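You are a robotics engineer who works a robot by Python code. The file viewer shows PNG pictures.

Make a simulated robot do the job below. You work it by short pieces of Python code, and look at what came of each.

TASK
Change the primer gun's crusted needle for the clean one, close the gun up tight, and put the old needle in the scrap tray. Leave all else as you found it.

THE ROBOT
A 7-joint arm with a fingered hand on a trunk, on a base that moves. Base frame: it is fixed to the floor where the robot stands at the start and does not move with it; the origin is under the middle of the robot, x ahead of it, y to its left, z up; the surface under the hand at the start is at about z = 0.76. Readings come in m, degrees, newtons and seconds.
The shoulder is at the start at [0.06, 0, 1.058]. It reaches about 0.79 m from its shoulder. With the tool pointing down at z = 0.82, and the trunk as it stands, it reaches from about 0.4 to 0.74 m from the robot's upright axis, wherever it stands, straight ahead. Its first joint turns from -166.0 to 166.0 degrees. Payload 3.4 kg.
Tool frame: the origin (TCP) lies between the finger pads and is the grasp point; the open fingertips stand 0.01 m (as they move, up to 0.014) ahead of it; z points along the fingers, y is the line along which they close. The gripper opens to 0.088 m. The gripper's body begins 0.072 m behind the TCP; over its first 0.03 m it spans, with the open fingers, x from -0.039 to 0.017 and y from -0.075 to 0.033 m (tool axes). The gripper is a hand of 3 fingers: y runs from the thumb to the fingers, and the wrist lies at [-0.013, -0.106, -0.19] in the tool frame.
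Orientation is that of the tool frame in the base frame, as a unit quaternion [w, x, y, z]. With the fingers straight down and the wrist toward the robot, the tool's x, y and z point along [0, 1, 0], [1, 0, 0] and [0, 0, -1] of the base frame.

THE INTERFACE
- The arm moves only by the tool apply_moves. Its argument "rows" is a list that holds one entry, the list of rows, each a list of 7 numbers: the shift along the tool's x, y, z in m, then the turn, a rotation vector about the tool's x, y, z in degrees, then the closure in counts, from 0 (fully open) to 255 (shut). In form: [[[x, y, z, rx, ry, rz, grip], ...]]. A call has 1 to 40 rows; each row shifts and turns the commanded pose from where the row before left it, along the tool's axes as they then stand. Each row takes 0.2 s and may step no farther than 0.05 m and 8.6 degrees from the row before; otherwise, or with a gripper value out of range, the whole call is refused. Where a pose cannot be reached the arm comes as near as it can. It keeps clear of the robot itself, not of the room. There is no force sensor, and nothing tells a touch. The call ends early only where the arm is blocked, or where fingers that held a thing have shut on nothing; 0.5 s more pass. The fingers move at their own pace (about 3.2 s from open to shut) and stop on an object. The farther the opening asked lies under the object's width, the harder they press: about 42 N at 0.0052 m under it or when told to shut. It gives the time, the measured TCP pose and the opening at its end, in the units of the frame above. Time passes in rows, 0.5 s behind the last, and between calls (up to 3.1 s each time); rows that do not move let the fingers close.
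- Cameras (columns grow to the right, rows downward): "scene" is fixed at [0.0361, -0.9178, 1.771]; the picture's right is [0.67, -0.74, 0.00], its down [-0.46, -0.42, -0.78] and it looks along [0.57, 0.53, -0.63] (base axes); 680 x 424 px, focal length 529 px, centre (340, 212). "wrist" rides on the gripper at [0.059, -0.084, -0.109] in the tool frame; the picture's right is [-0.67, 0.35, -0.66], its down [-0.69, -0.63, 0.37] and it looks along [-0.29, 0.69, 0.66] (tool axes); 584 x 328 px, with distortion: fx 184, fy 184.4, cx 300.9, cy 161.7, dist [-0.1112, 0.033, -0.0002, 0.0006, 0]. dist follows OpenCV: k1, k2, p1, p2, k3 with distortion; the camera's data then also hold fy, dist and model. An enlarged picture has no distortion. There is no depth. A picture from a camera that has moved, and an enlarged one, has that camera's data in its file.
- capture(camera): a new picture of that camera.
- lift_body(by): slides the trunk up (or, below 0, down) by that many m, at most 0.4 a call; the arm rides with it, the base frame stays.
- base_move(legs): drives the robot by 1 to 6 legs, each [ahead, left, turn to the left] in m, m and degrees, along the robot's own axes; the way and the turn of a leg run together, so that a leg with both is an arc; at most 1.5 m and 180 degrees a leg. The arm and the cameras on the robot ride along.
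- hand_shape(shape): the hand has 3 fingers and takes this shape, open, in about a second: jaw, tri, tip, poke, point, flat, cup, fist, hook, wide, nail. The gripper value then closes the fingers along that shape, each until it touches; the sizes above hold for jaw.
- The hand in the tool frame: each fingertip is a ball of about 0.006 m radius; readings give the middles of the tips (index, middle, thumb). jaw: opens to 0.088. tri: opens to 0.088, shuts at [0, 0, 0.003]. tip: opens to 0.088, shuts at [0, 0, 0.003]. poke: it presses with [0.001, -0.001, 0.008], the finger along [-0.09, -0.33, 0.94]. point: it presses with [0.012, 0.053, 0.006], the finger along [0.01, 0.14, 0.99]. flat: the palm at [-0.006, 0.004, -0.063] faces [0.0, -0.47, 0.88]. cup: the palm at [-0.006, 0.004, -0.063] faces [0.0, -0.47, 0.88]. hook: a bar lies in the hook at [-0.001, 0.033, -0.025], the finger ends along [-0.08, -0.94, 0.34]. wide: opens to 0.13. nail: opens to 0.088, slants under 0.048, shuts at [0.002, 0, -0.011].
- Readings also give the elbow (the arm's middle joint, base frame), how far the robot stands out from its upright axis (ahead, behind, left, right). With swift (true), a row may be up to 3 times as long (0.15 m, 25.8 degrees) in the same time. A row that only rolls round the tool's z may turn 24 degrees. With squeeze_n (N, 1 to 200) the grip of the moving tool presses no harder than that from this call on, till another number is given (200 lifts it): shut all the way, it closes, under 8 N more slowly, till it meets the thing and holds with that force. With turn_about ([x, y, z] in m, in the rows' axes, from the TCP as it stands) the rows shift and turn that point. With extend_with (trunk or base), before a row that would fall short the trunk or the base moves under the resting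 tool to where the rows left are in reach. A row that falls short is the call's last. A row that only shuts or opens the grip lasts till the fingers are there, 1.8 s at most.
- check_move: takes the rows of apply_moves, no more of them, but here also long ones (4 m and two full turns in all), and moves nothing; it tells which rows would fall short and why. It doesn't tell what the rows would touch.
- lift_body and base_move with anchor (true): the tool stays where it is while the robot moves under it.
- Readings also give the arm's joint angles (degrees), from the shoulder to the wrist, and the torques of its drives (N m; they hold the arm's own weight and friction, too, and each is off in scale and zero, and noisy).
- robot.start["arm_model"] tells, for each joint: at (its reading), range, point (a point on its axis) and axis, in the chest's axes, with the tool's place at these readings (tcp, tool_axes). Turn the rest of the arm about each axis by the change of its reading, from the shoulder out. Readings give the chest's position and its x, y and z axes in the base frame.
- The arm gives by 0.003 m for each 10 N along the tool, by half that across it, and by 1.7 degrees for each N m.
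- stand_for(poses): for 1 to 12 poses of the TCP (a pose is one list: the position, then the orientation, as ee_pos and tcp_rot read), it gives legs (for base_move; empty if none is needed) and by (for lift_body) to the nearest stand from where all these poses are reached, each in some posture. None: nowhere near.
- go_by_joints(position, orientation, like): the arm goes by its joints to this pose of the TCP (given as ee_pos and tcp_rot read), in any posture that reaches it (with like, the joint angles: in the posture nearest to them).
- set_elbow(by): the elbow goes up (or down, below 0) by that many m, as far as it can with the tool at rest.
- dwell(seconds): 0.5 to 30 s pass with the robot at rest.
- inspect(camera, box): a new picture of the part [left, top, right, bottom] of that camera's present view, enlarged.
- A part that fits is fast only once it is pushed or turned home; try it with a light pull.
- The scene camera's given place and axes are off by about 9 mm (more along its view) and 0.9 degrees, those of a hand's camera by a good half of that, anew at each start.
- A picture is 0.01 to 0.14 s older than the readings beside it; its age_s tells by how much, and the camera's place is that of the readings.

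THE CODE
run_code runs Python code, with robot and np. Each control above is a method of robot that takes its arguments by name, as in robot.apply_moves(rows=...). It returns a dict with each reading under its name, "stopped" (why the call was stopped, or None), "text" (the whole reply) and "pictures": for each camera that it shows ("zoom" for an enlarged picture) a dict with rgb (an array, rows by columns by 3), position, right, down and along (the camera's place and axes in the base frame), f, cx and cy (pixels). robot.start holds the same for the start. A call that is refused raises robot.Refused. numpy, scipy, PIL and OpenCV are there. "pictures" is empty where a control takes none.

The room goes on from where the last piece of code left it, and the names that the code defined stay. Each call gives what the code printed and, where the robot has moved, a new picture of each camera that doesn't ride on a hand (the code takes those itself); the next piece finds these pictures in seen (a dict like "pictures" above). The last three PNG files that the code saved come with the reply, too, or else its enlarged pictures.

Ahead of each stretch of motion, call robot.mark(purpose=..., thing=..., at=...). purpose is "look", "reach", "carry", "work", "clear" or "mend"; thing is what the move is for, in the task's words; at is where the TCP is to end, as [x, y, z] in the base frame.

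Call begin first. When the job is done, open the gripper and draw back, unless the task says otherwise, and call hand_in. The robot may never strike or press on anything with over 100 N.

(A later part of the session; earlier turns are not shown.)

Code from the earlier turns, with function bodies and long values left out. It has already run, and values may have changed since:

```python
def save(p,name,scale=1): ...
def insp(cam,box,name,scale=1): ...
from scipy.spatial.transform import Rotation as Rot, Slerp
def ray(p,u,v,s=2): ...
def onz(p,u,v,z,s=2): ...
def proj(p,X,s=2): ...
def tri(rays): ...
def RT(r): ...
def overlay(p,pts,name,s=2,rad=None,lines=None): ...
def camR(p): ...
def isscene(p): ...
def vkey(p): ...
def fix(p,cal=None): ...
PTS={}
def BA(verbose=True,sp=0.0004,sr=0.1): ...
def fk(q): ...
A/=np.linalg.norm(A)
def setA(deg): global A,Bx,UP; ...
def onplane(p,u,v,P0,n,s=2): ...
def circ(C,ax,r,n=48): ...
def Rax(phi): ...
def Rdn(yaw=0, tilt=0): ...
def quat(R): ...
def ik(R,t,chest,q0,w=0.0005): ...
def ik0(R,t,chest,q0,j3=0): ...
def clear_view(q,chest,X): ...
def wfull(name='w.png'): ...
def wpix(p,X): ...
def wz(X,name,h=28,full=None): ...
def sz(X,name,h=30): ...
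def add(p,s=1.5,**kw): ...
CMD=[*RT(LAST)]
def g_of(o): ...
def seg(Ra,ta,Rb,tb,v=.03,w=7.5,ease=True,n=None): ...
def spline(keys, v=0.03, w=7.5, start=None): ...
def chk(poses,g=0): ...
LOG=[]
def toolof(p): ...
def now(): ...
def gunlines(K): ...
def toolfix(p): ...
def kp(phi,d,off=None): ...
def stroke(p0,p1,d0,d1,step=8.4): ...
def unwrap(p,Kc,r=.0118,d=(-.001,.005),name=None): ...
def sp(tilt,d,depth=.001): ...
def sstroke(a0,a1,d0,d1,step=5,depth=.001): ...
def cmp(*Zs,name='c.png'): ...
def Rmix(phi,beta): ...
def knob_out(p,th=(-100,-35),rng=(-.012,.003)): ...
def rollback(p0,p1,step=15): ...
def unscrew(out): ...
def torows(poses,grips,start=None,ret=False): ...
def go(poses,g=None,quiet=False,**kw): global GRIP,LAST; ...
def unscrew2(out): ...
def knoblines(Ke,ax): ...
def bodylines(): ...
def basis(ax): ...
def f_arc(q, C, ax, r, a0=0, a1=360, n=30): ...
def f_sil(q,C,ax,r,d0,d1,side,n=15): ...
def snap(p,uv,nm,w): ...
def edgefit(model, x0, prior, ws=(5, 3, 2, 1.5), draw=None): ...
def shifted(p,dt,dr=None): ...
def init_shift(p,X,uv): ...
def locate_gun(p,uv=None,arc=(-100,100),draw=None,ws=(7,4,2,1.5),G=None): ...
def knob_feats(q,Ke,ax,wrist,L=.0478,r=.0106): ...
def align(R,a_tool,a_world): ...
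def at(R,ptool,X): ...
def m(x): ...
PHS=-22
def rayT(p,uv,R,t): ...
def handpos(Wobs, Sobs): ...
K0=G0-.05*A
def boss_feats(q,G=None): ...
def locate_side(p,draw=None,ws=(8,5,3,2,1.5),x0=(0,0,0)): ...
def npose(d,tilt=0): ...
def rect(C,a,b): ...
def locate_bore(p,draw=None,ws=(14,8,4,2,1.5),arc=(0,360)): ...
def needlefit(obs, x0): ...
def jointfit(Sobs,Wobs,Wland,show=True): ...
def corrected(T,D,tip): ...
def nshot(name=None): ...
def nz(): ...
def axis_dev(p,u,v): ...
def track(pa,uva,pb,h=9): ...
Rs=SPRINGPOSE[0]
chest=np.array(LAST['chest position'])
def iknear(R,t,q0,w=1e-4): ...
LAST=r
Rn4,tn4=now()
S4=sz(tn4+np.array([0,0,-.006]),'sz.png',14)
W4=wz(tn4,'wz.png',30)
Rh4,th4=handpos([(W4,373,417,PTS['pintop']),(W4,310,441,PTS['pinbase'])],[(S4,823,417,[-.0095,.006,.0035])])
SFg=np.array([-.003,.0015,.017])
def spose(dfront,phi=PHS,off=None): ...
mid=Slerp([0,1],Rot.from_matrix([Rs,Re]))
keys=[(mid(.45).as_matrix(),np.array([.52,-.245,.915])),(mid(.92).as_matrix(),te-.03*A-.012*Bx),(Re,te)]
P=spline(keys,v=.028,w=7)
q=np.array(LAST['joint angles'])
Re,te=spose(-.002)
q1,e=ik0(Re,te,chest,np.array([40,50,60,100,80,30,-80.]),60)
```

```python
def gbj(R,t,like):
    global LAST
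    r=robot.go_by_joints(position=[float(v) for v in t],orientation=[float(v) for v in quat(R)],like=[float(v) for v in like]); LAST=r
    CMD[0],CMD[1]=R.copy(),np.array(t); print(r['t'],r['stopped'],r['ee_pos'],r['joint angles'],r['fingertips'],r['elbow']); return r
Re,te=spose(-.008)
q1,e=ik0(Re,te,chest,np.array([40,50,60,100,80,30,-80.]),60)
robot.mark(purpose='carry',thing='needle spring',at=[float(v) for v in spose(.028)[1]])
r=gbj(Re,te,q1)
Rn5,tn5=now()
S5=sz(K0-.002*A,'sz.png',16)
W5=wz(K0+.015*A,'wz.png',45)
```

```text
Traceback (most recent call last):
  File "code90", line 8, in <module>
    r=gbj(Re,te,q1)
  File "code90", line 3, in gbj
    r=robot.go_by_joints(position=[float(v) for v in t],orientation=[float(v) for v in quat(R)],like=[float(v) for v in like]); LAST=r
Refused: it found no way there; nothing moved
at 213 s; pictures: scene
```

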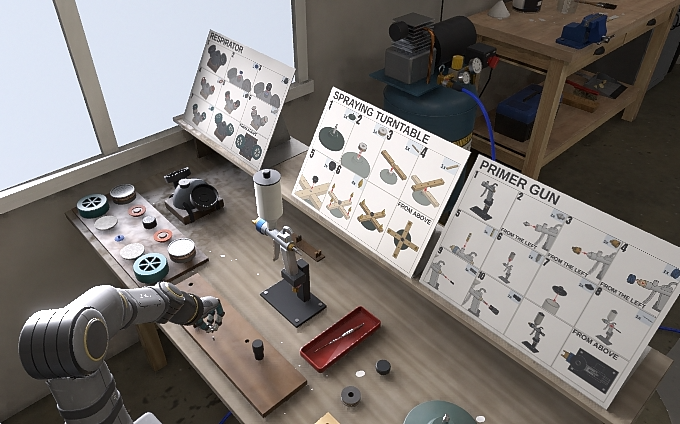

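```python
def sim(P,show=False):
    q=np.array(LAST['joint angles']); o=[]
    for R,t in P:
        q,e=iknear(R,t,q); o.append(np.concatenate([q,fk(q)[3][3]+chest]))
        if show: print(np.round(t,3),np.round(q),np.round(o[-1][7:],2))
    return np.array(o)
Re,te=spose(.004)
for yaw in (0,15,25,35):
  for tl in (0,-15):
    Z=lambda k: (Rot.from_euler('z',yaw*k,degrees=True)*Rot.from_rotvec(-A*np.radians(tl*k))).as_matrix()
    keys=[(Z(1)@mid(.3).as_matrix(),np.array([.51,-.245,.915])),(Z(.3)@mid(.9).as_matrix(),te-.03*A-.012*Bx),(Re,te)]
    P=spline(keys,v=.028,w=7); o=sim(P); print(yaw,tl,len(P),np.round(o[-1],2),o[:,5].min(),np.abs(np.diff(o[:,:7],axis=0)).max())
```

```text
0 0 16 [ 62.45 118.   103.57 101.9  -37.33  18.24  -1.62   0.26  -0.6    0.83] 13.619459391165961 10.633198481381456
0 -15 16 [ 62.66 117.22 102.94 101.9  -34.94  17.84  -3.43   0.26  -0.61   0.83] 17.83792877656731 9.83453300412907
15 0 16 [ 62.45 118.   103.57 101.9  -37.32  18.24  -1.64   0.26  -0.6    0.83] 16.347155126451486 12.353311730911244
15 -15 16 [ 63.36 114.21 100.59 101.9  -24.94  16.52 -11.18   0.26  -0.61   0.85] 16.51731265309293 15.711583206682832
25 0 16 [ 63.03 115.72 101.75 101.9  -30.12  17.13  -7.13   0.26  -0.61   0.84] 15.61517638781278 14.729491559037982
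25 -15 17 [ 63.56 113.19  99.82 101.9  -21.31  16.17 -14.07   0.26  -0.61   0.85] 16.170015528704237 21.128086920259094
35 0 18 [ 63.43 113.86 100.32 101.9  -23.71  16.39 -12.16   0.26  -0.61   0.85] 15.081497083817133 13.950163711906768
35 -15 19 [ 64.35 107.78  95.9  101.91  -0.27  15.28 -31.13   0.26  -0.62   0.87] 15.279718719296026 32.34816895219596
at 213 s; pictures: none, as the robot has not moved
```

```python
ok=False
for df in (-.025,-.045):
  for j3 in (60,75):
    Re,te=spose(df)
    q1,e=ik0(Re,te,chest,np.array([40,50,j3,100,80,30,-80.]),j3)
    try:
        r=gbj(Re,te,q1); ok=True; break
    except robot.Refused as ex: print(df,j3,ex)
  if ok: break
if ok:
    Rn5,tn5=now()
    S5=sz(tn5+.02*A,'sz.png',20)
    W5=wz(K0+.015*A,'wz.png',45)
```

```text
-0.025 60 it found no way there; nothing moved
-0.025 75 it found no way there; nothing moved
-0.045 60 it found no way there; nothing moved
-0.045 75 it found no way there; nothing moved
at 213 s; pictures: scene
```

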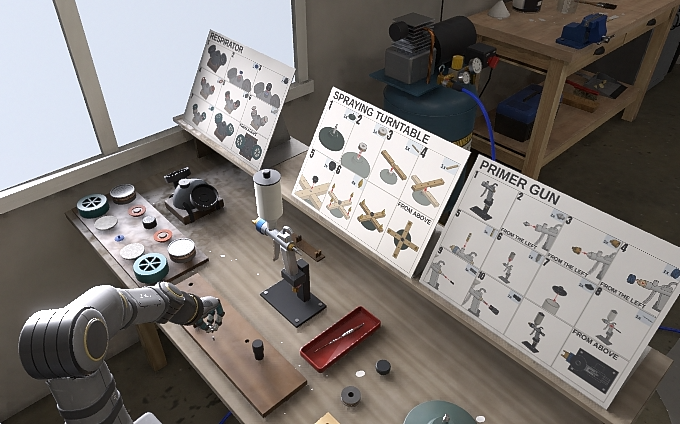

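```python
Re,te=spose(.004)
yaw=15; Z=lambda k: (Rot.from_euler('z',yaw*k,degrees=True)).as_matrix()
keys=[(Z(1)@mid(.3).as_matrix(),np.array([.51,-.245,.915])),(Z(.3)@mid(.9).as_matrix(),te-.03*A-.012*Bx),(Re,te)]
P=spline(keys,v=.028,w=7); c=chk(P,255)
if 'every row is in reach' in c['text']:
    r=go(P[:9],255); print(r['elbow'])
    o=sim(P[9:],True)
    if o[:,9].min()>.9:
        r=go(P[9:],255); print(r['elbow'])
        Rn5,tn5=now()
        S5=sz(tn5+.02*A,'sz.png',16)
        W5=wz(K0+.015*A,'wz.png',45)
```

```text
every row is in reach
fingertips at the last pose, as now bent (base frame): [[0.639, -0.287, 0.968], [0.647, -0.286, 0.956], [0.633, -0.287, 0.961]]
t 215.2 stopped None pos [ 0.5549 -0.2831  0.9421] err mm [-1.2 -0.9  0.9] deg [-0.04  0.25 -0.09] open 0.0
  q [74.8, 77.0, 98.7, 115.3, -45.6, 27.7, 16.6] tq [0.26, -7.97, 5.92, -1.16, 0.1, -0.55, 0.0] tips [[0.0052, 0.0037, 0.0015], [-0.0085, 0.0065, 0.0042], [0.0012, -0.0045, 0.0034]] chest z 0.9481
[0.2217, -0.6463, 1.0123]
[ 0.571 -0.293  0.948] [ 74.  84.  99. 112. -44.  28.  13.] [ 0.23 -0.65  0.98]
[ 0.585 -0.303  0.954] [ 73.  91. 100. 109. -42.  29.  10.] [ 0.23 -0.65  0.95]
[ 0.599 -0.311  0.958] [ 71.  97. 101. 106. -40.  29.   7.] [ 0.24 -0.65  0.92]
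[ 0.612 -0.316  0.961] [ 69. 103. 102. 103. -39.  29.   4.] [ 0.24 -0.64  0.89]
[ 0.623 -0.318  0.962] [ 67. 110. 103. 101. -37.  28.   2.] [ 0.25 -0.63  0.87]
[ 0.634 -0.302  0.962] [ 65. 115. 103. 101. -37.  22.  -0.] [ 0.25 -0.61  0.84]
[ 0.638 -0.289  0.962] [ 62. 118. 104. 102. -37.  18.  -2.] [ 0.26 -0.6   0.83]
at 215 s; pictures: scene
```

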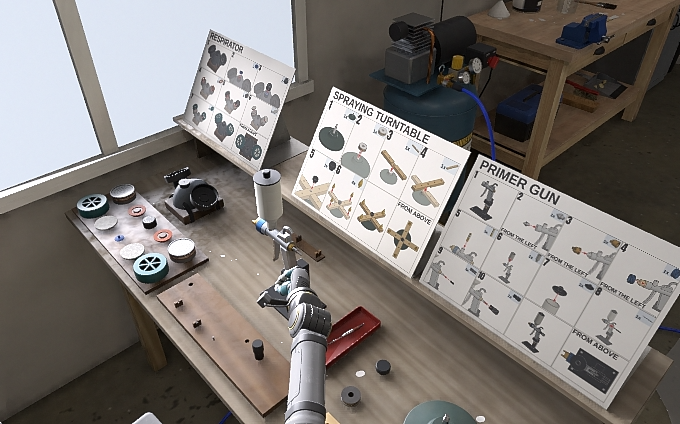

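```python
q=np.array(LAST['joint angles'])
Re,te=spose(-.008)
q1,e=ik0(Re,te,chest,np.array([40,50,70,100,80,30,-80.]),70)
dm=1
for a in np.linspace(0,1,11):
    R,t,e_,w_=fk(q+(q1-q)*a); X=t+chest+R@SFg-K0; print(round(a,1),np.round([X@Bx,X@A,X@UP],3),np.round(R[:,2],2),np.round(w_[3]+chest,2))
    dm=min(dm,np.linalg.norm([X@Bx,min(X@A-.012,0),X@UP]))
print(dm)
if dm>.015:
    try:
        r=gbj(Re,te,q1)
        Rn5,tn5=now()
        S5=sz(tn5+.02*A,'sz.png',18)
        W5=wz(K0+.015*A,'wz.png',45)
    except robot.Refused as ex: print(ex)
```

```text
0.0 [-0.082 -0.005 -0.032] [-0.04  0.74 -0.67] [ 0.22 -0.65  1.01]
0.1 [-0.094  0.004 -0.039] [-0.13  0.77 -0.63] [ 0.23 -0.64  1.01]
0.2 [-0.103  0.013 -0.041] [-0.2   0.8  -0.57] [ 0.23 -0.64  1.01]
0.3 [-0.109  0.02  -0.039] [-0.25  0.83 -0.5 ] [ 0.24 -0.64  1.01]
0.4 [-0.109  0.025 -0.033] [-0.28  0.86 -0.42] [ 0.24 -0.64  1.01]
0.5 [-0.104  0.028 -0.026] [-0.28  0.9  -0.34] [ 0.25 -0.63  1.02]
0.6 [-0.093  0.028 -0.017] [-0.26  0.93 -0.26] [ 0.25 -0.63  1.02]
0.7 [-0.076  0.025 -0.009] [-0.21  0.96 -0.18] [ 0.26 -0.63  1.02]
0.8 [-0.055  0.019 -0.003] [-0.14  0.98 -0.11] [ 0.26 -0.62  1.02]
0.9 [-0.029  0.008  0.   ] [-0.04  1.   -0.05] [ 0.26 -0.62  1.02]
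1.0 [ 0.    -0.008 -0.   ] [0.08 1.   0.  ] [ 0.27 -0.62  1.02]
0.020003996712254002
it found no way there; nothing moved
at 215 s; pictures: scene
```

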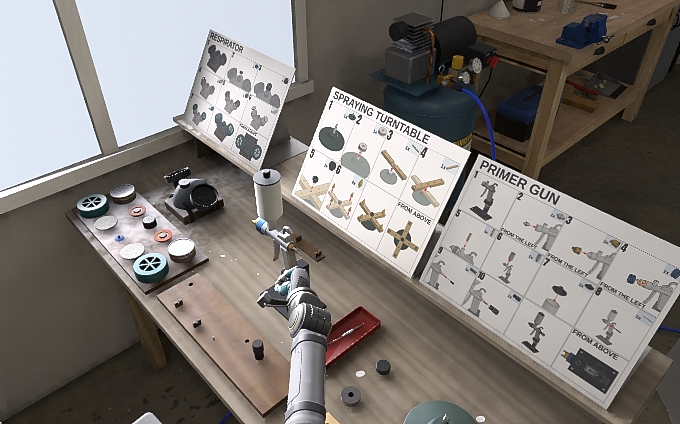

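```python
q=np.array(LAST['joint angles'])
for j3 in (99,90,80,70,60,50,40):
    q,e=ik0(CMD[0],CMD[1],chest,q,j3); print(j3,np.round(q),np.round(fk(q)[3][3]+chest,2))
for phi in (-65,-45,-22,0,20,45,80,110):
    Re,te=spose(.004,phi)
    m=Slerp([0,1],Rot.from_matrix([CMD[0],Re]))
    P=spline([(m(.85).as_matrix(),te-.025*A-.01*Bx),(Re,te)],v=.028,w=7); o=sim(P); print(phi,len(P),np.round(o[-1],2),o[:,5].min().round(),np.abs(np.diff(o[:,:7],axis=0)).max().round(), np.round(fk(o[-1,:7])[3][5]+chest,2))
```

```text
99 [ 74.  78.  99. 115. -47.  28.  17.] [ 0.22 -0.65  1.01]
90 [ 76.  58.  90. 115.   3.  21. -21.] [ 0.21 -0.62  1.09]
80 [ 74.  40.  80. 115.  47.  28. -56.] [ 0.2  -0.57  1.14]
70 [ 69.  29.  70. 115.  64.  36. -66.] [ 0.2  -0.53  1.17]
60 [ 61.  22.  60. 115.  72.  42. -70.] [ 0.2  -0.5   1.18]
50 [ 53.  18.  50. 115.  76.  46. -72.] [ 0.2  -0.48  1.19]
40 [ 45.  16.  40. 115.  80.  49. -73.] [ 0.2  -0.46  1.19]
-65 10 [ 51.15 118.   104.3   80.7    7.89  47.59 -81.42   0.29  -0.57   0.83] 28.0 17.0 [ 0.59 -0.48  0.86]
-45 8 [ 58.32 118.   101.65  92.61   2.63  30.44 -60.04   0.27  -0.59   0.83] 28.0 20.0 [ 0.56 -0.47  0.88]
-22 8 [ 62.45 118.   103.57 101.9  -37.32  18.24  -1.64   0.26  -0.6    0.83] 18.0 6.0 [ 0.53 -0.47  0.91]
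0 9 [ 66.54  95.35  93.82 105.62 -31.93  10.86  28.17   0.26  -0.64   0.93] 11.0 5.0 [ 0.52 -0.47  0.95]
20 10 [ 66.31  78.31  89.38 104.17 -23.74  15.02  49.42   0.25  -0.63   1.  ] 15.0 5.0 [ 0.52 -0.47  0.99]
45 13 [ 62.2   65.77  85.42  96.17 -16.16  30.72  71.23   0.26  -0.61   1.05] 28.0 6.0 [ 0.54 -0.47  1.03]
80 17 [49.12 61.27 77.5  75.37 -9.32 60.74 96.42  0.3  -0.57  1.07] 28.0 6.0 [ 0.6  -0.48  1.06]
110 21 [ 32.85  67.2   70.97  48.55  -5.22  88.91 117.4    0.34  -0.52   1.04] 29.0 6.0 [ 0.65 -0.48  1.06]
at 215 s; pictures: none, as the robot has not moved
```

```python
Rn5,tn5=now()
S5=sz(tn5+Rn5@np.array([0,0,.008]),'sz.png',14)
W5=wz(tn5,'wz.png',30)
print(Rn5.T@(np.array(S5['position'])-tn5))
```

```text
settled [ 0.5567 -0.2833  0.9418] err mm [ 0.65 -1.17  0.54] deg [-0.08  0.19 -0.02]
[ 0.3969 -0.4436 -1.0035]
at 215 s; pictures: sz.png, wz.png
```

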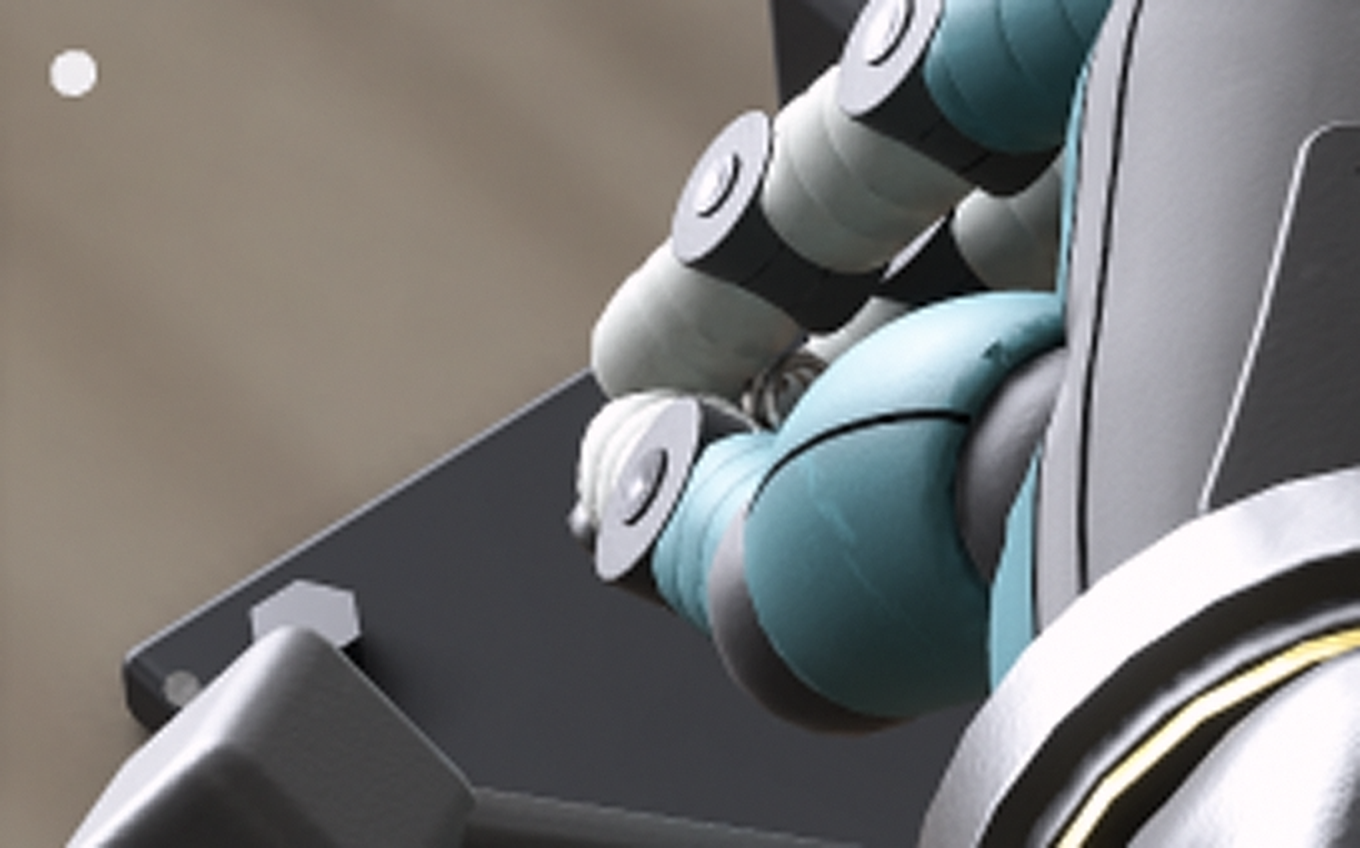

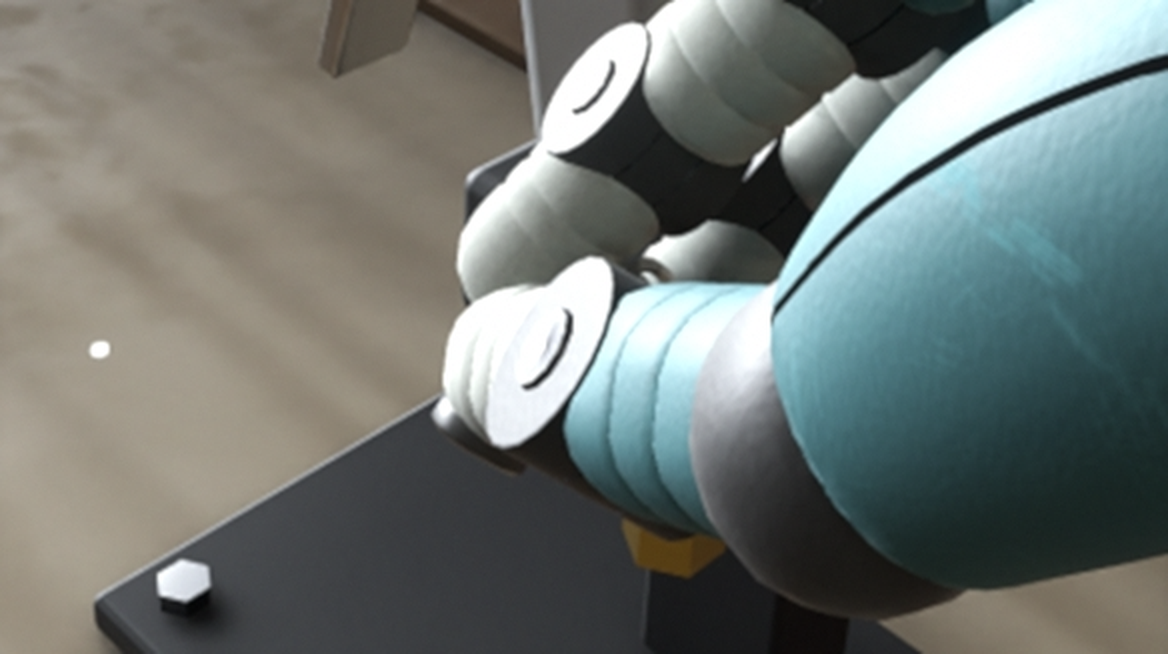

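```python
PHS=106
Re,te=spose(.005,PHS)
m=Slerp([0,1],Rot.from_matrix([CMD[0],Re]))
P=spline([(m(.85).as_matrix(),te-.022*A-.008*Bx),(Re,te)],v=.028,w=8); c=chk(P,255)
if 'every row is in reach' in c['text']:
    r=go(P,255); print(r['elbow'])
    Rn6,tn6=now()
    S6=sz(K0+.008*A,'sz.png',16)
    W6=wz(K0+.02*A,'wz.png',40)
```

```text
every row is in reach
fingertips at the last pose, as now bent (base frame): [[0.648, -0.287, 0.956], [0.634, -0.284, 0.957], [0.647, -0.287, 0.965]]
t 219.3 stopped None pos [ 0.645  -0.2894  0.9608] err mm [ 0.9 -1.   0.3] deg [-0.09  0.2  -0.11] open 0.0
  q [34.9, 64.9, 69.1, 52.6, -3.3, 85.0, 113.6] tq [-0.27, -12.4, 4.48, -2.95, 0.56, 0.07, -0.03] tips [[0.0052, 0.0037, 0.0015], [-0.0085, 0.0065, 0.0042], [0.0012, -0.0045, 0.0034]] chest z 0.9478
[0.3373, -0.5215, 1.0473]
settled [ 0.6447 -0.291   0.9608] err mm [ 0.56 -2.62  0.35] deg [-0.04  0.12 -0.16]
at 219 s; pictures: scene, sz.png, wz.png
```

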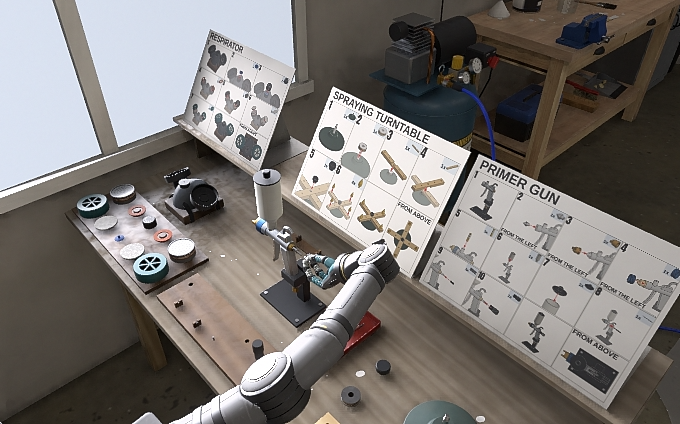

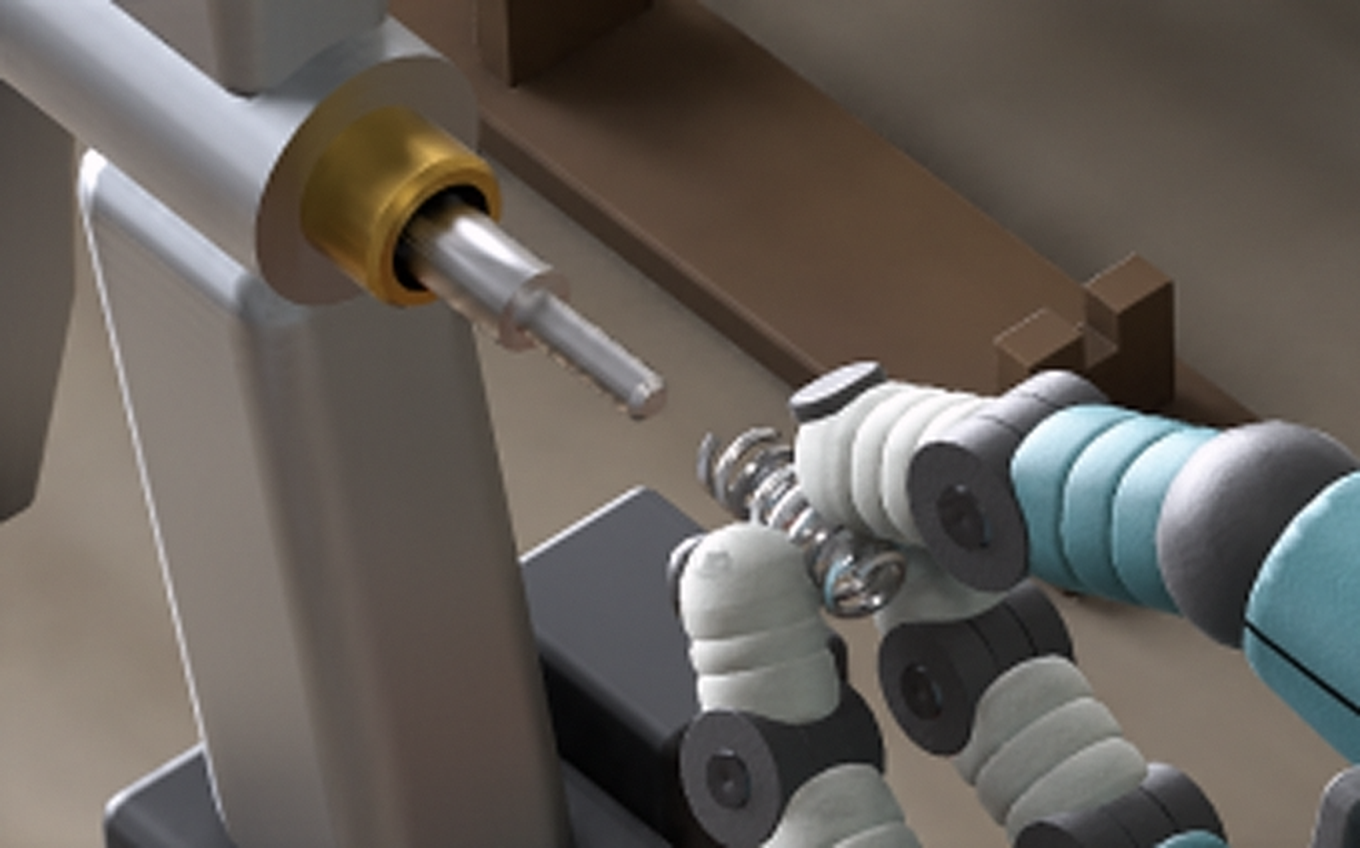

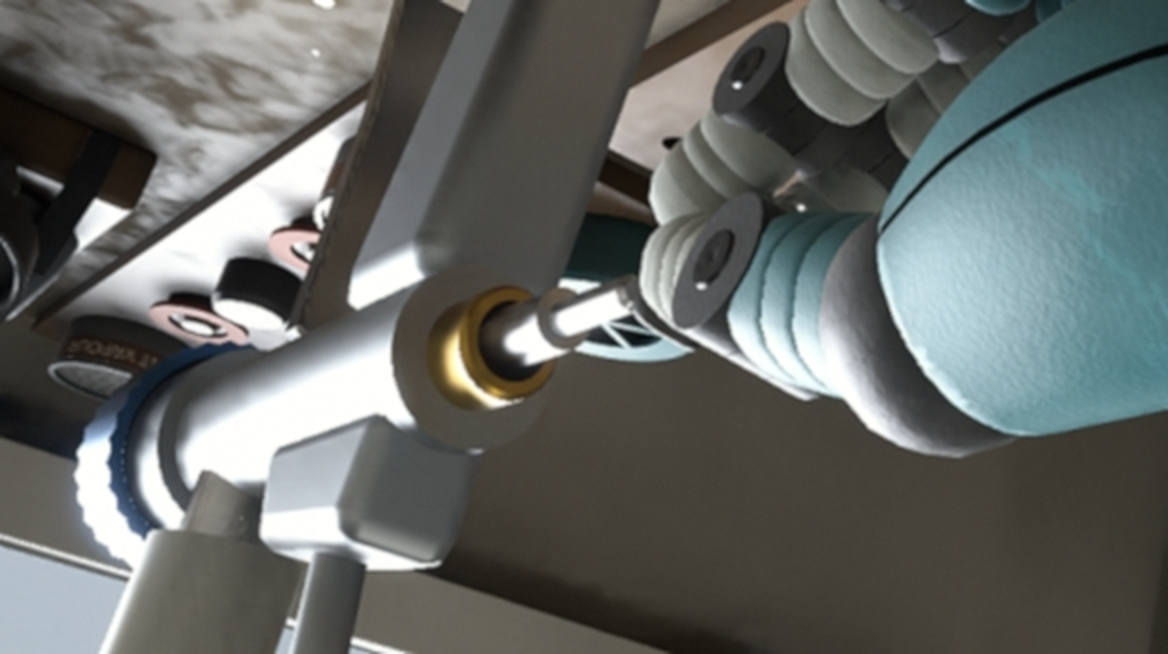

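```python
S6b=sz(K0+.002*A,'sz.png',9)
print('tail',axis_dev(S6,649,399),'shoulder',axis_dev(S6,535,309),'front',axis_dev(S6,738,463),'rear',axis_dev(S6,866,580))
x,uv,rad=locate_gun(W6,uv=(474,358),arc=(60,260),draw='o.png'); print(x,uv,rad)
TAIL=K0+.012*A-.0005*UP
Rh6,th6=handpos([(W6,632,293,TAIL),(W6,563,319,K0+.0277*A-.0004*UP),(W6,513,344,K0+.04*A)],[(S6,745,590,[-.0095,.006,.0035])])
print(th6-tn6,'tail in tool',Rh6.T@(TAIL-th6),'A in tool',Rh6.T@A)
for nm,a,b in (('front',(738,463),(731,508)),('rear',(866,580),(714,346))):
    o,d=rayT(S6,a,Rh6,th6); o2,d2=rayT(S4,b,Rh4,th4); print(nm,tri([(o,d),(o2,d2)]),d,d2)
    for z in ((.016,.017,.018) if nm=='front' else (-.002,-.001)): print('  ',o+d*(z-o[2])/d[2],o2+d2*(z-o2[2])/d2[2])
```

```text
tail (np.float64(12.09), np.float64(-0.03)) shoulder (np.float64(27.4), np.float64(0.1)) front (np.float64(0.67), np.float64(0.29)) rear (np.float64(-17.04), np.float64(-0.91))
[-0.0003  0.0001  0.0001] [475.669  355.4211] 0.012501817989517855
res [-0.9  1.6 -0.4 -0.4  0.1  0.   1.6 -0.6  0.5  0.1 -0.  -1.5  0.5  2. ]
[-0.0009  0.0016 -0.0004] tail in tool [-0.0029  0.0015  0.025 ] A in tool [-0.003  -0.0006  1.    ]
front (array([-0.0027,  0.0009,  0.0138]), [2.0149036099882506e-05, 2.0149036099813883e-05]) [0.6247 0.5286 0.5748] [0.5116 0.4055 0.7575]
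   [-0.0003  0.003   0.016 ] [-0.0012  0.0021  0.016 ]
   [0.0008 0.0039 0.017 ] [-0.0006  0.0027  0.017 ]
   [0.0019 0.0048 0.018 ] [0.0001 0.0032 0.018 ]
rear (array([-0.0026,  0.0027, -0.0032]), [6.431012679566727e-05, 6.431012679565256e-05]) [0.6294 0.5339 0.5647] [0.5165 0.4108 0.7513]
   [-0.0012  0.0037 -0.002 ] [-0.0018  0.0033 -0.002 ]
   [-0.0001  0.0047 -0.001 ] [-0.0011  0.0039 -0.001 ]
at 219 s; pictures: sz.png, o.png
```

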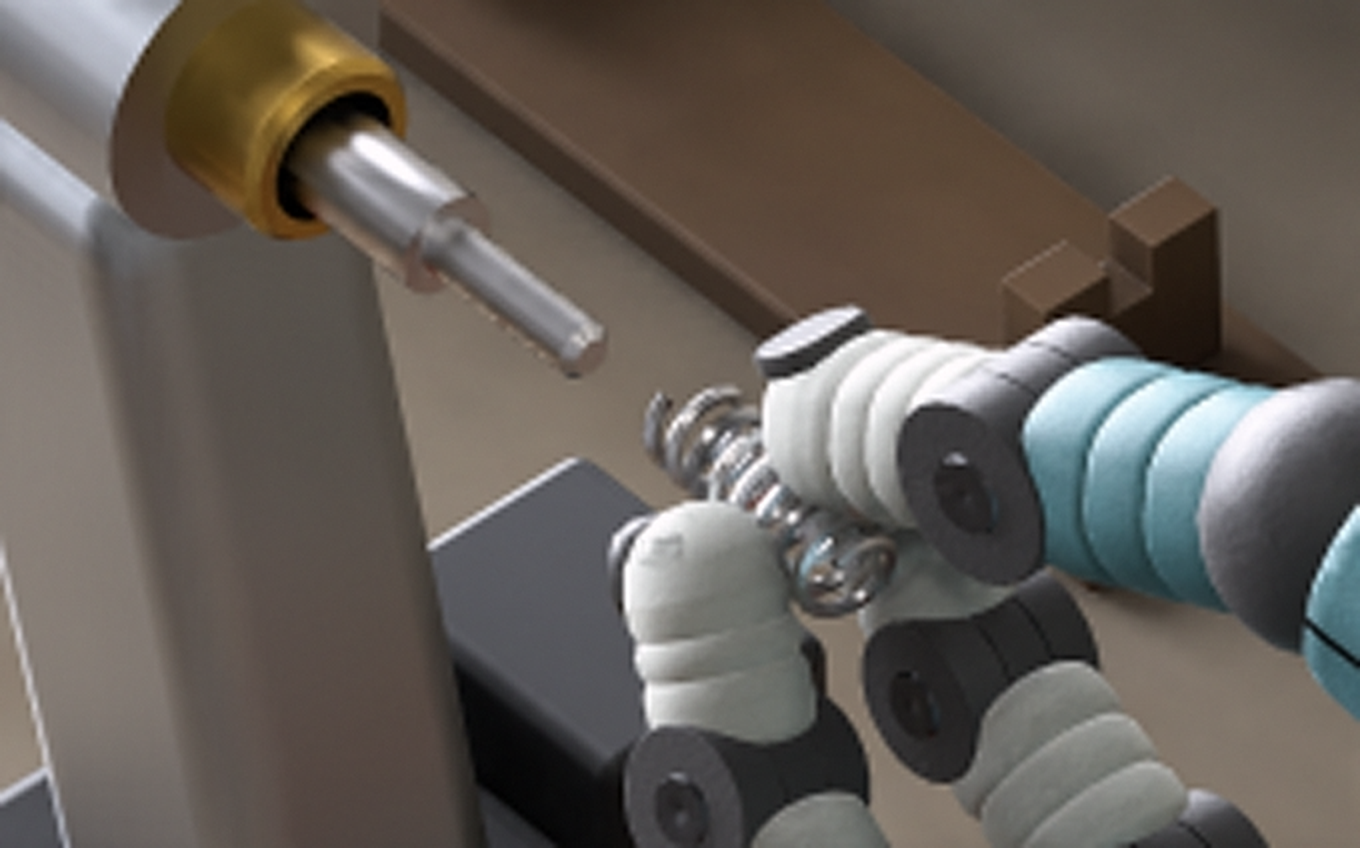

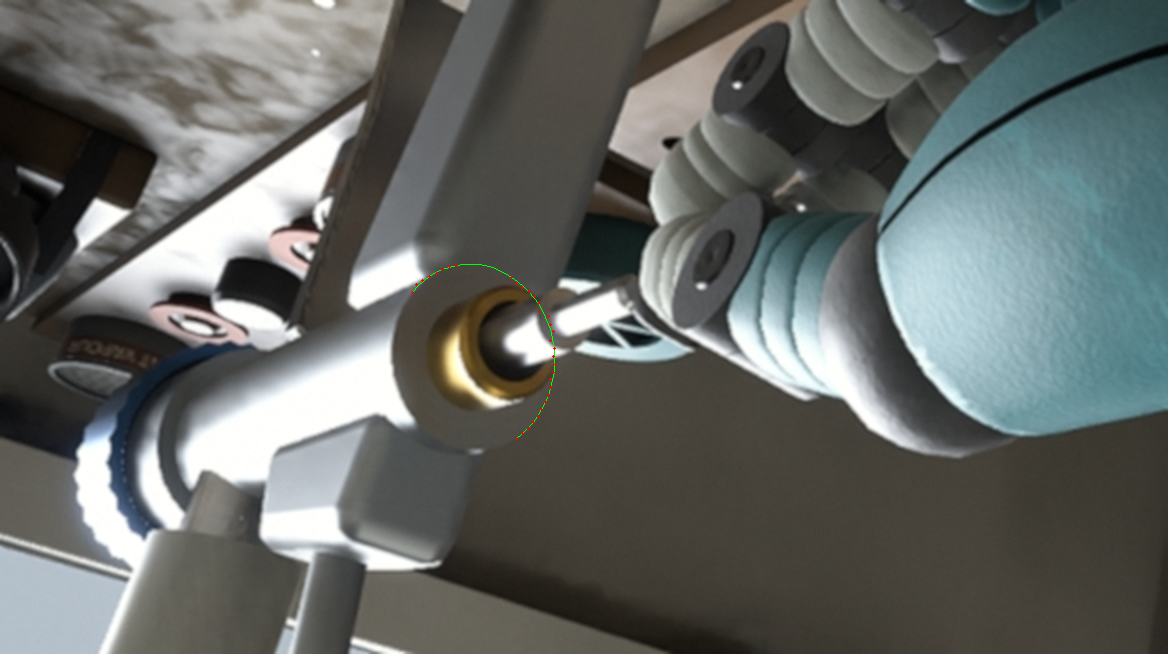

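```python
SF2=np.array([-.0025,.0012,.0145]); aS=np.array([.646*.0013,-.763*.0013,.0177]); aS/=np.linalg.norm(aS)
bias=th6-CMD[1]; print(bias)
RS2=align(Rax(PHS),aS,A)
def sp2(d,b=np.zeros(3)): return (RS2,K0+d*A-.0005*UP-RS2@SF2-b)
r=go(seg(*CMD,*sp2(.0095),n=4),255)
Rn7,tn7=now()
S7=sz(K0+.008*A,'sz.png',14)
W7=wz(K0+.02*A,'wz.png',30)
```

```text
[-0.0003 -0.001  -0.    ]
t 220.5 stopped None pos [ 0.6454 -0.282   0.96  ] err mm [ 0.5 -0.8 -0.8] deg [ 0.17 -0.08 -0.2 ] open 0.0
  q [29.0, 66.2, 67.5, 44.3, -5.2, 91.0, 112.8] tq [-0.28, -12.79, 3.72, -2.91, 0.41, 0.09, 0.0] tips [[0.0052, 0.0037, 0.0015], [-0.0085, 0.0065, 0.0042], [0.0012, -0.0045, 0.0034]] chest z 0.9478
settled [ 0.645  -0.2824  0.9611] err mm [ 0.03 -1.21  0.34] deg [ 0.18 -0.03 -0.14]
at 220 s; pictures: scene, sz.png, wz.png
```

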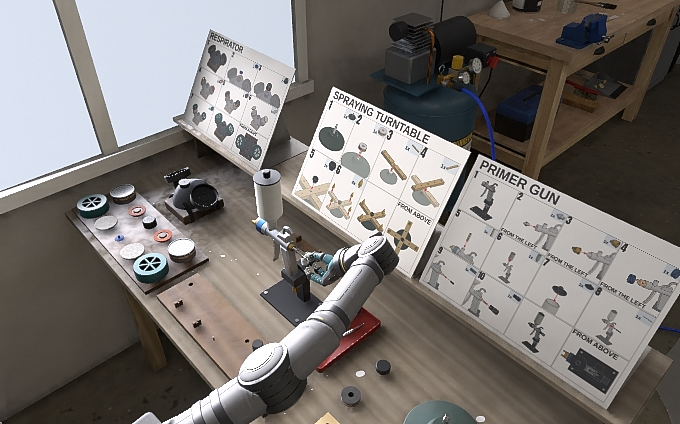

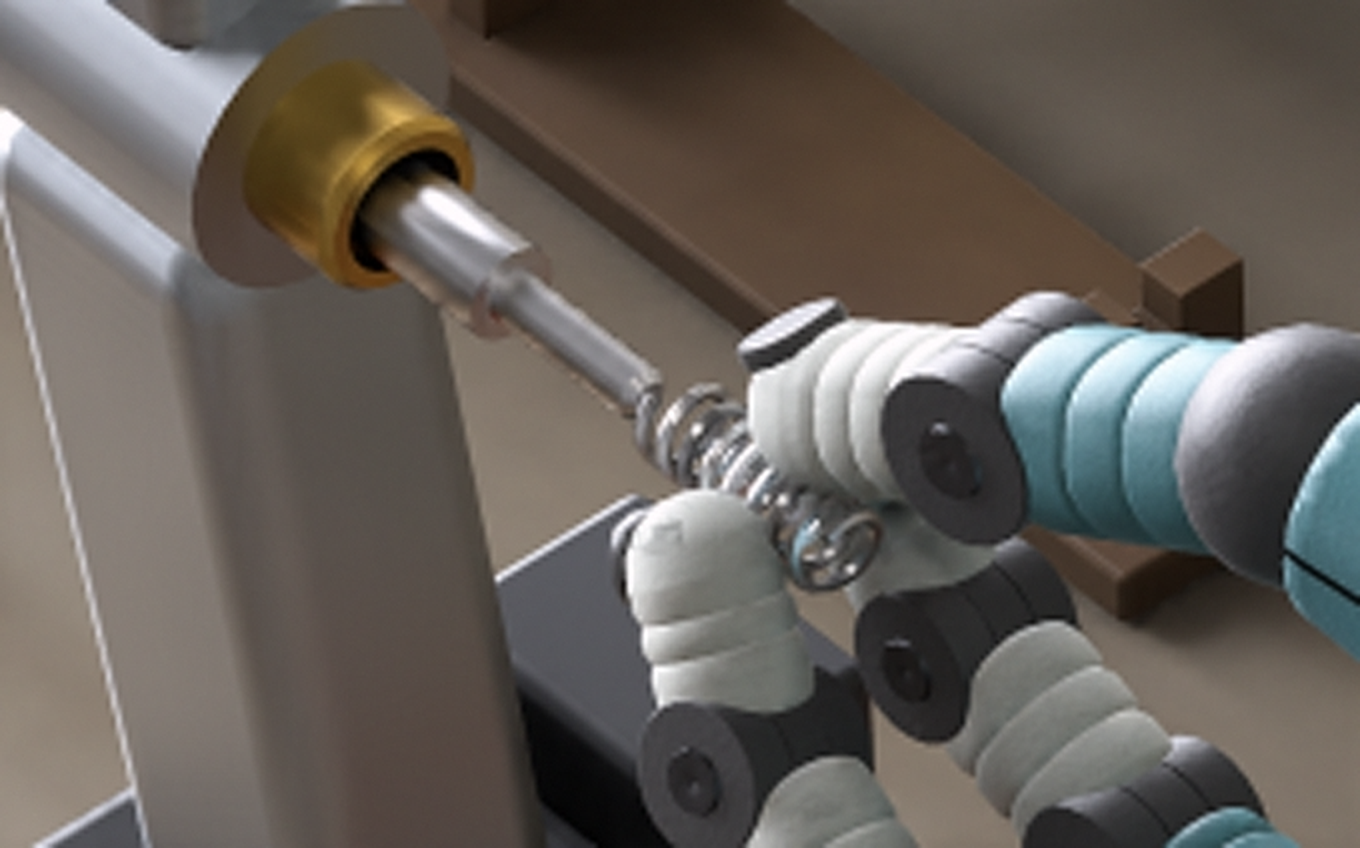

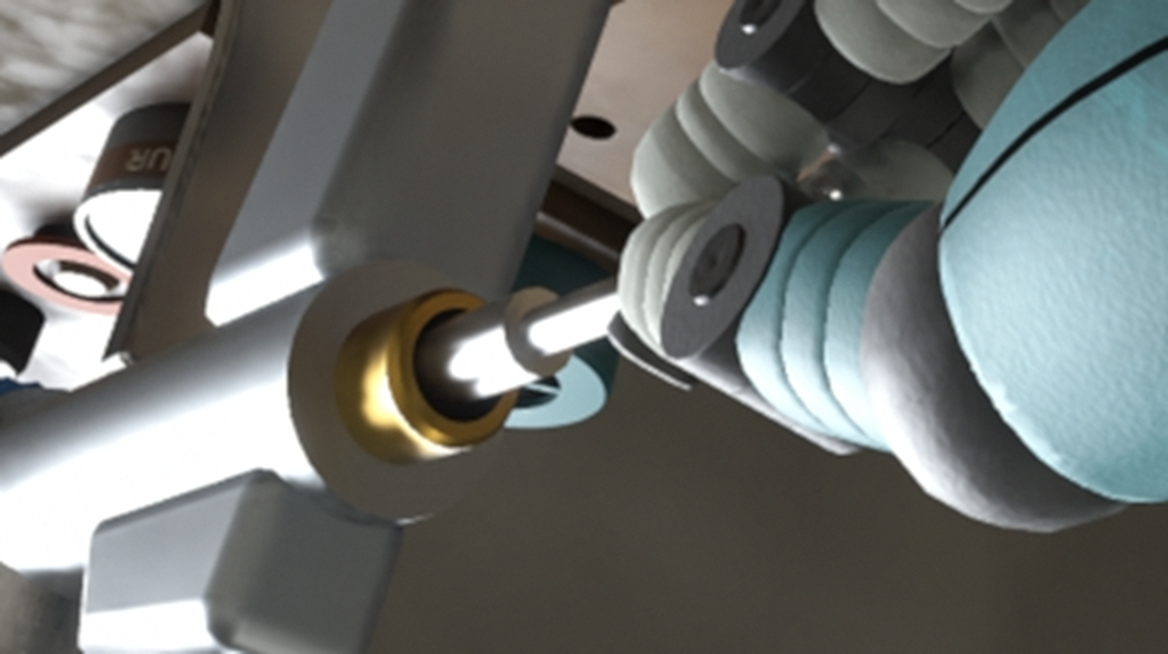

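```python
print('tail',axis_dev(S7,644,396),'front',axis_dev(S7,683,429),'rear',axis_dev(S7,836,548))
Rh7,th7=handpos([(W7,542,333,K0+.0277*A-.0004*UP),(W7,458,368,K0+.04*A)],[(S7,704,566,[-.0095,.006,.0035])])
print(th7-tn7, th7-CMD[1]); X=th7+Rh7@SF2-K0; print('front',np.round([X@Bx,X@A,X@UP],4))
```

```text
tail (np.float64(11.99), np.float64(-0.03)) front (np.float64(7.34), np.float64(-0.2)) rear (np.float64(-10.16), np.float64(-0.24))
res [ 0.1 -0.  -0.2 -0.4  0.1  0.2 -0.3  0.1  1.7 -1.2  0.1  1.5]
[ 0.0001 -0.     -0.0002] [ 0.0001 -0.0012  0.0002]
front [ 0.0002  0.0083 -0.0003]
at 220 s; pictures: none, as the robot has not moved
```

```python
robot.mark(purpose='work',thing='needle spring',at=[float(v) for v in sp2(.028)[1]])
r=go(seg(*CMD,*sp2(.0195),n=5),255)
Rn8,tn8=now()
S8=sz(K0+.008*A,'sz.png',14)
W8=wz(K0+.02*A,'wz.png',30)
```

```text
t 221.8 stopped None pos [ 0.6465 -0.2712  0.9612] err mm [0.7 0.1 0.4] deg [ 0.19 -0.07 -0.04] open 0.0
  q [27.8, 66.2, 67.2, 44.0, -5.0, 90.2, 113.4] tq [-0.4, -13.04, 3.84, -2.76, 0.48, -0.1, -0.03] tips [[0.0052, 0.0037, 0.0015], [-0.0085, 0.0065, 0.0042], [0.0012, -0.0045, 0.0034]] chest z 0.9478
settled [ 0.6455 -0.2727  0.9614] err mm [-0.28 -1.39  0.62] deg [ 0.25 -0.03 -0.17]
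at 222 s; pictures: scene, sz.png, wz.png
```

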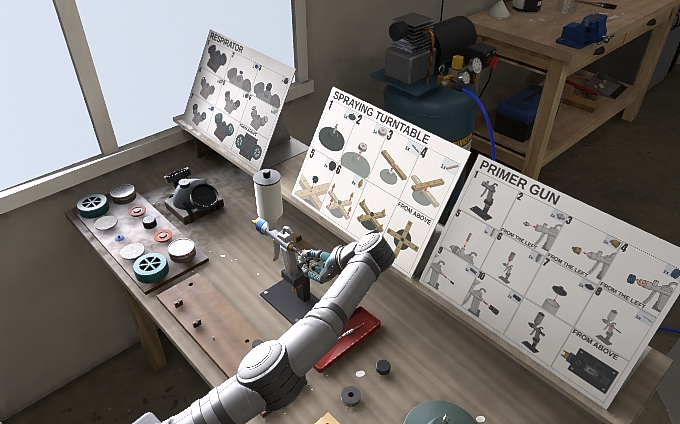

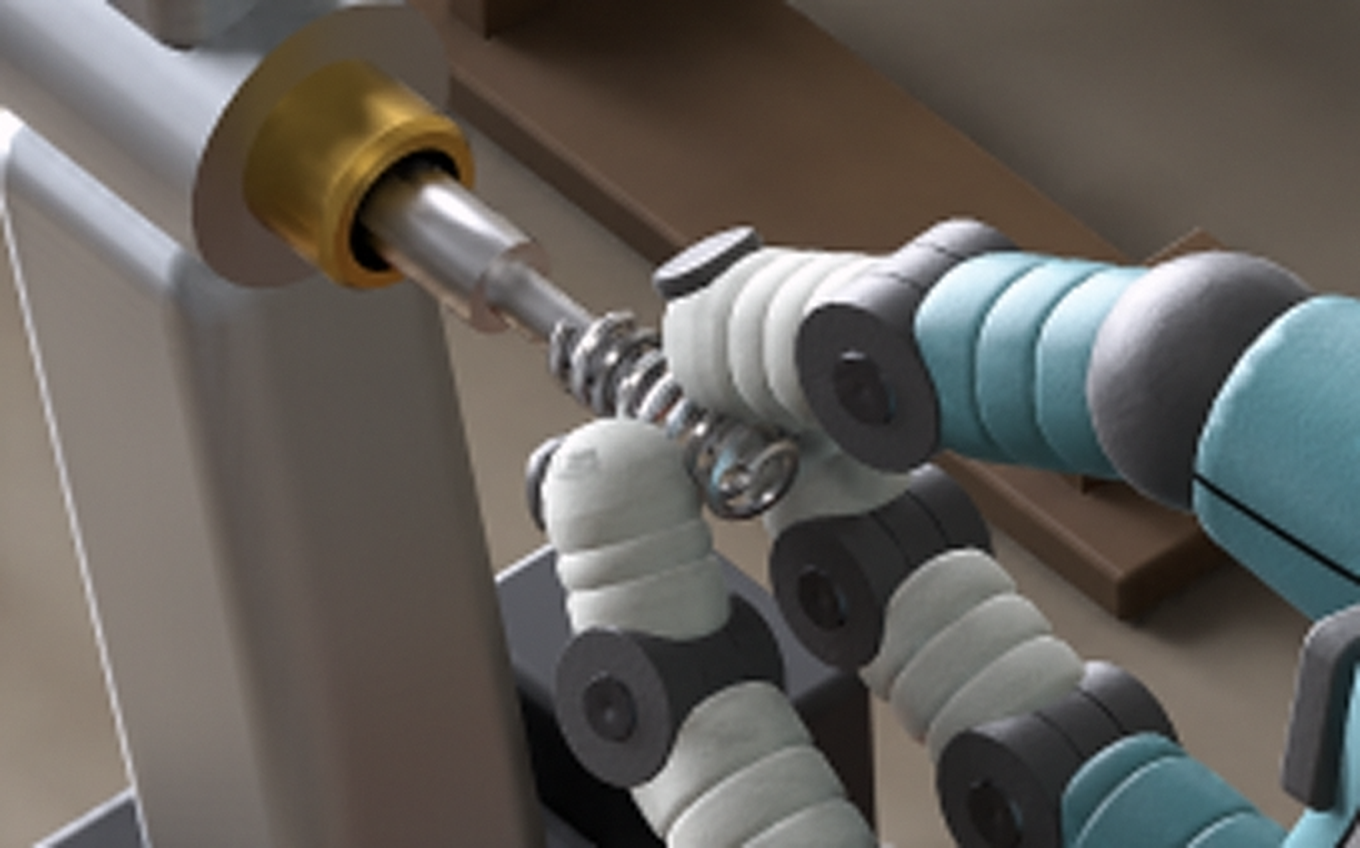

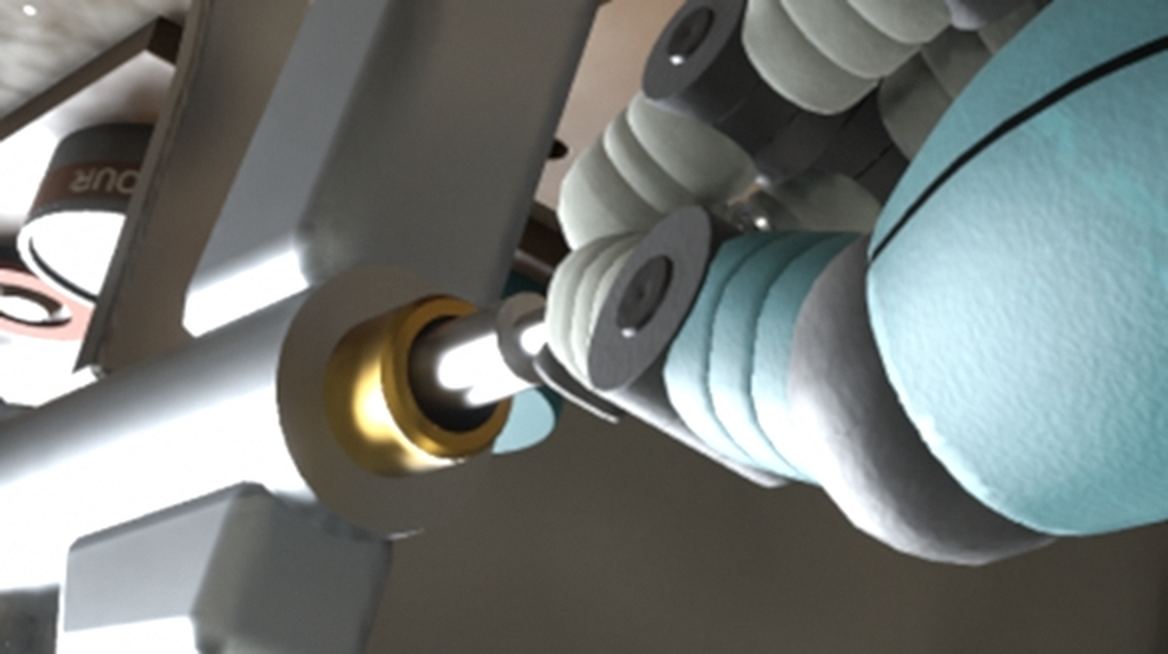

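```python
print('front',axis_dev(S8,598,358),'rear',axis_dev(S8,751,477),'sh',axis_dev(S8,507,286))
r=go(seg(*CMD,*sp2(.0315),n=6),255)
Rn9,tn9=now()
S9=sz(K0+.008*A,'sz.png',14)
W9=wz(K0+.02*A,'wz.png',30)
```

```text
front (np.float64(17.46), np.float64(0.11)) rear (np.float64(-0.21), np.float64(0.07)) sh (np.float64(28.18), np.float64(0.21))
t 223.2 stopped None pos [ 0.6464 -0.2629  0.9595] err mm [-0.3 -3.6 -1.2] deg [ 0.17 -0.08 -0.2 ] open 0.0
  q [27.0, 65.9, 67.0, 44.7, -4.8, 89.0, 114.0] tq [-1.95, -13.19, 4.38, -1.21, 0.78, -0.04, -0.04] tips [[0.0043, 0.0024, 0.002], [-0.0085, 0.0065, 0.0042], [0.0013, -0.0061, 0.0025]] chest z 0.9478
settled [ 0.6453 -0.2617  0.9612] err mm [-1.37 -2.36  0.42] deg [ 0.31 -0.01 -0.13]
at 223 s; pictures: scene, sz.png, wz.png
```

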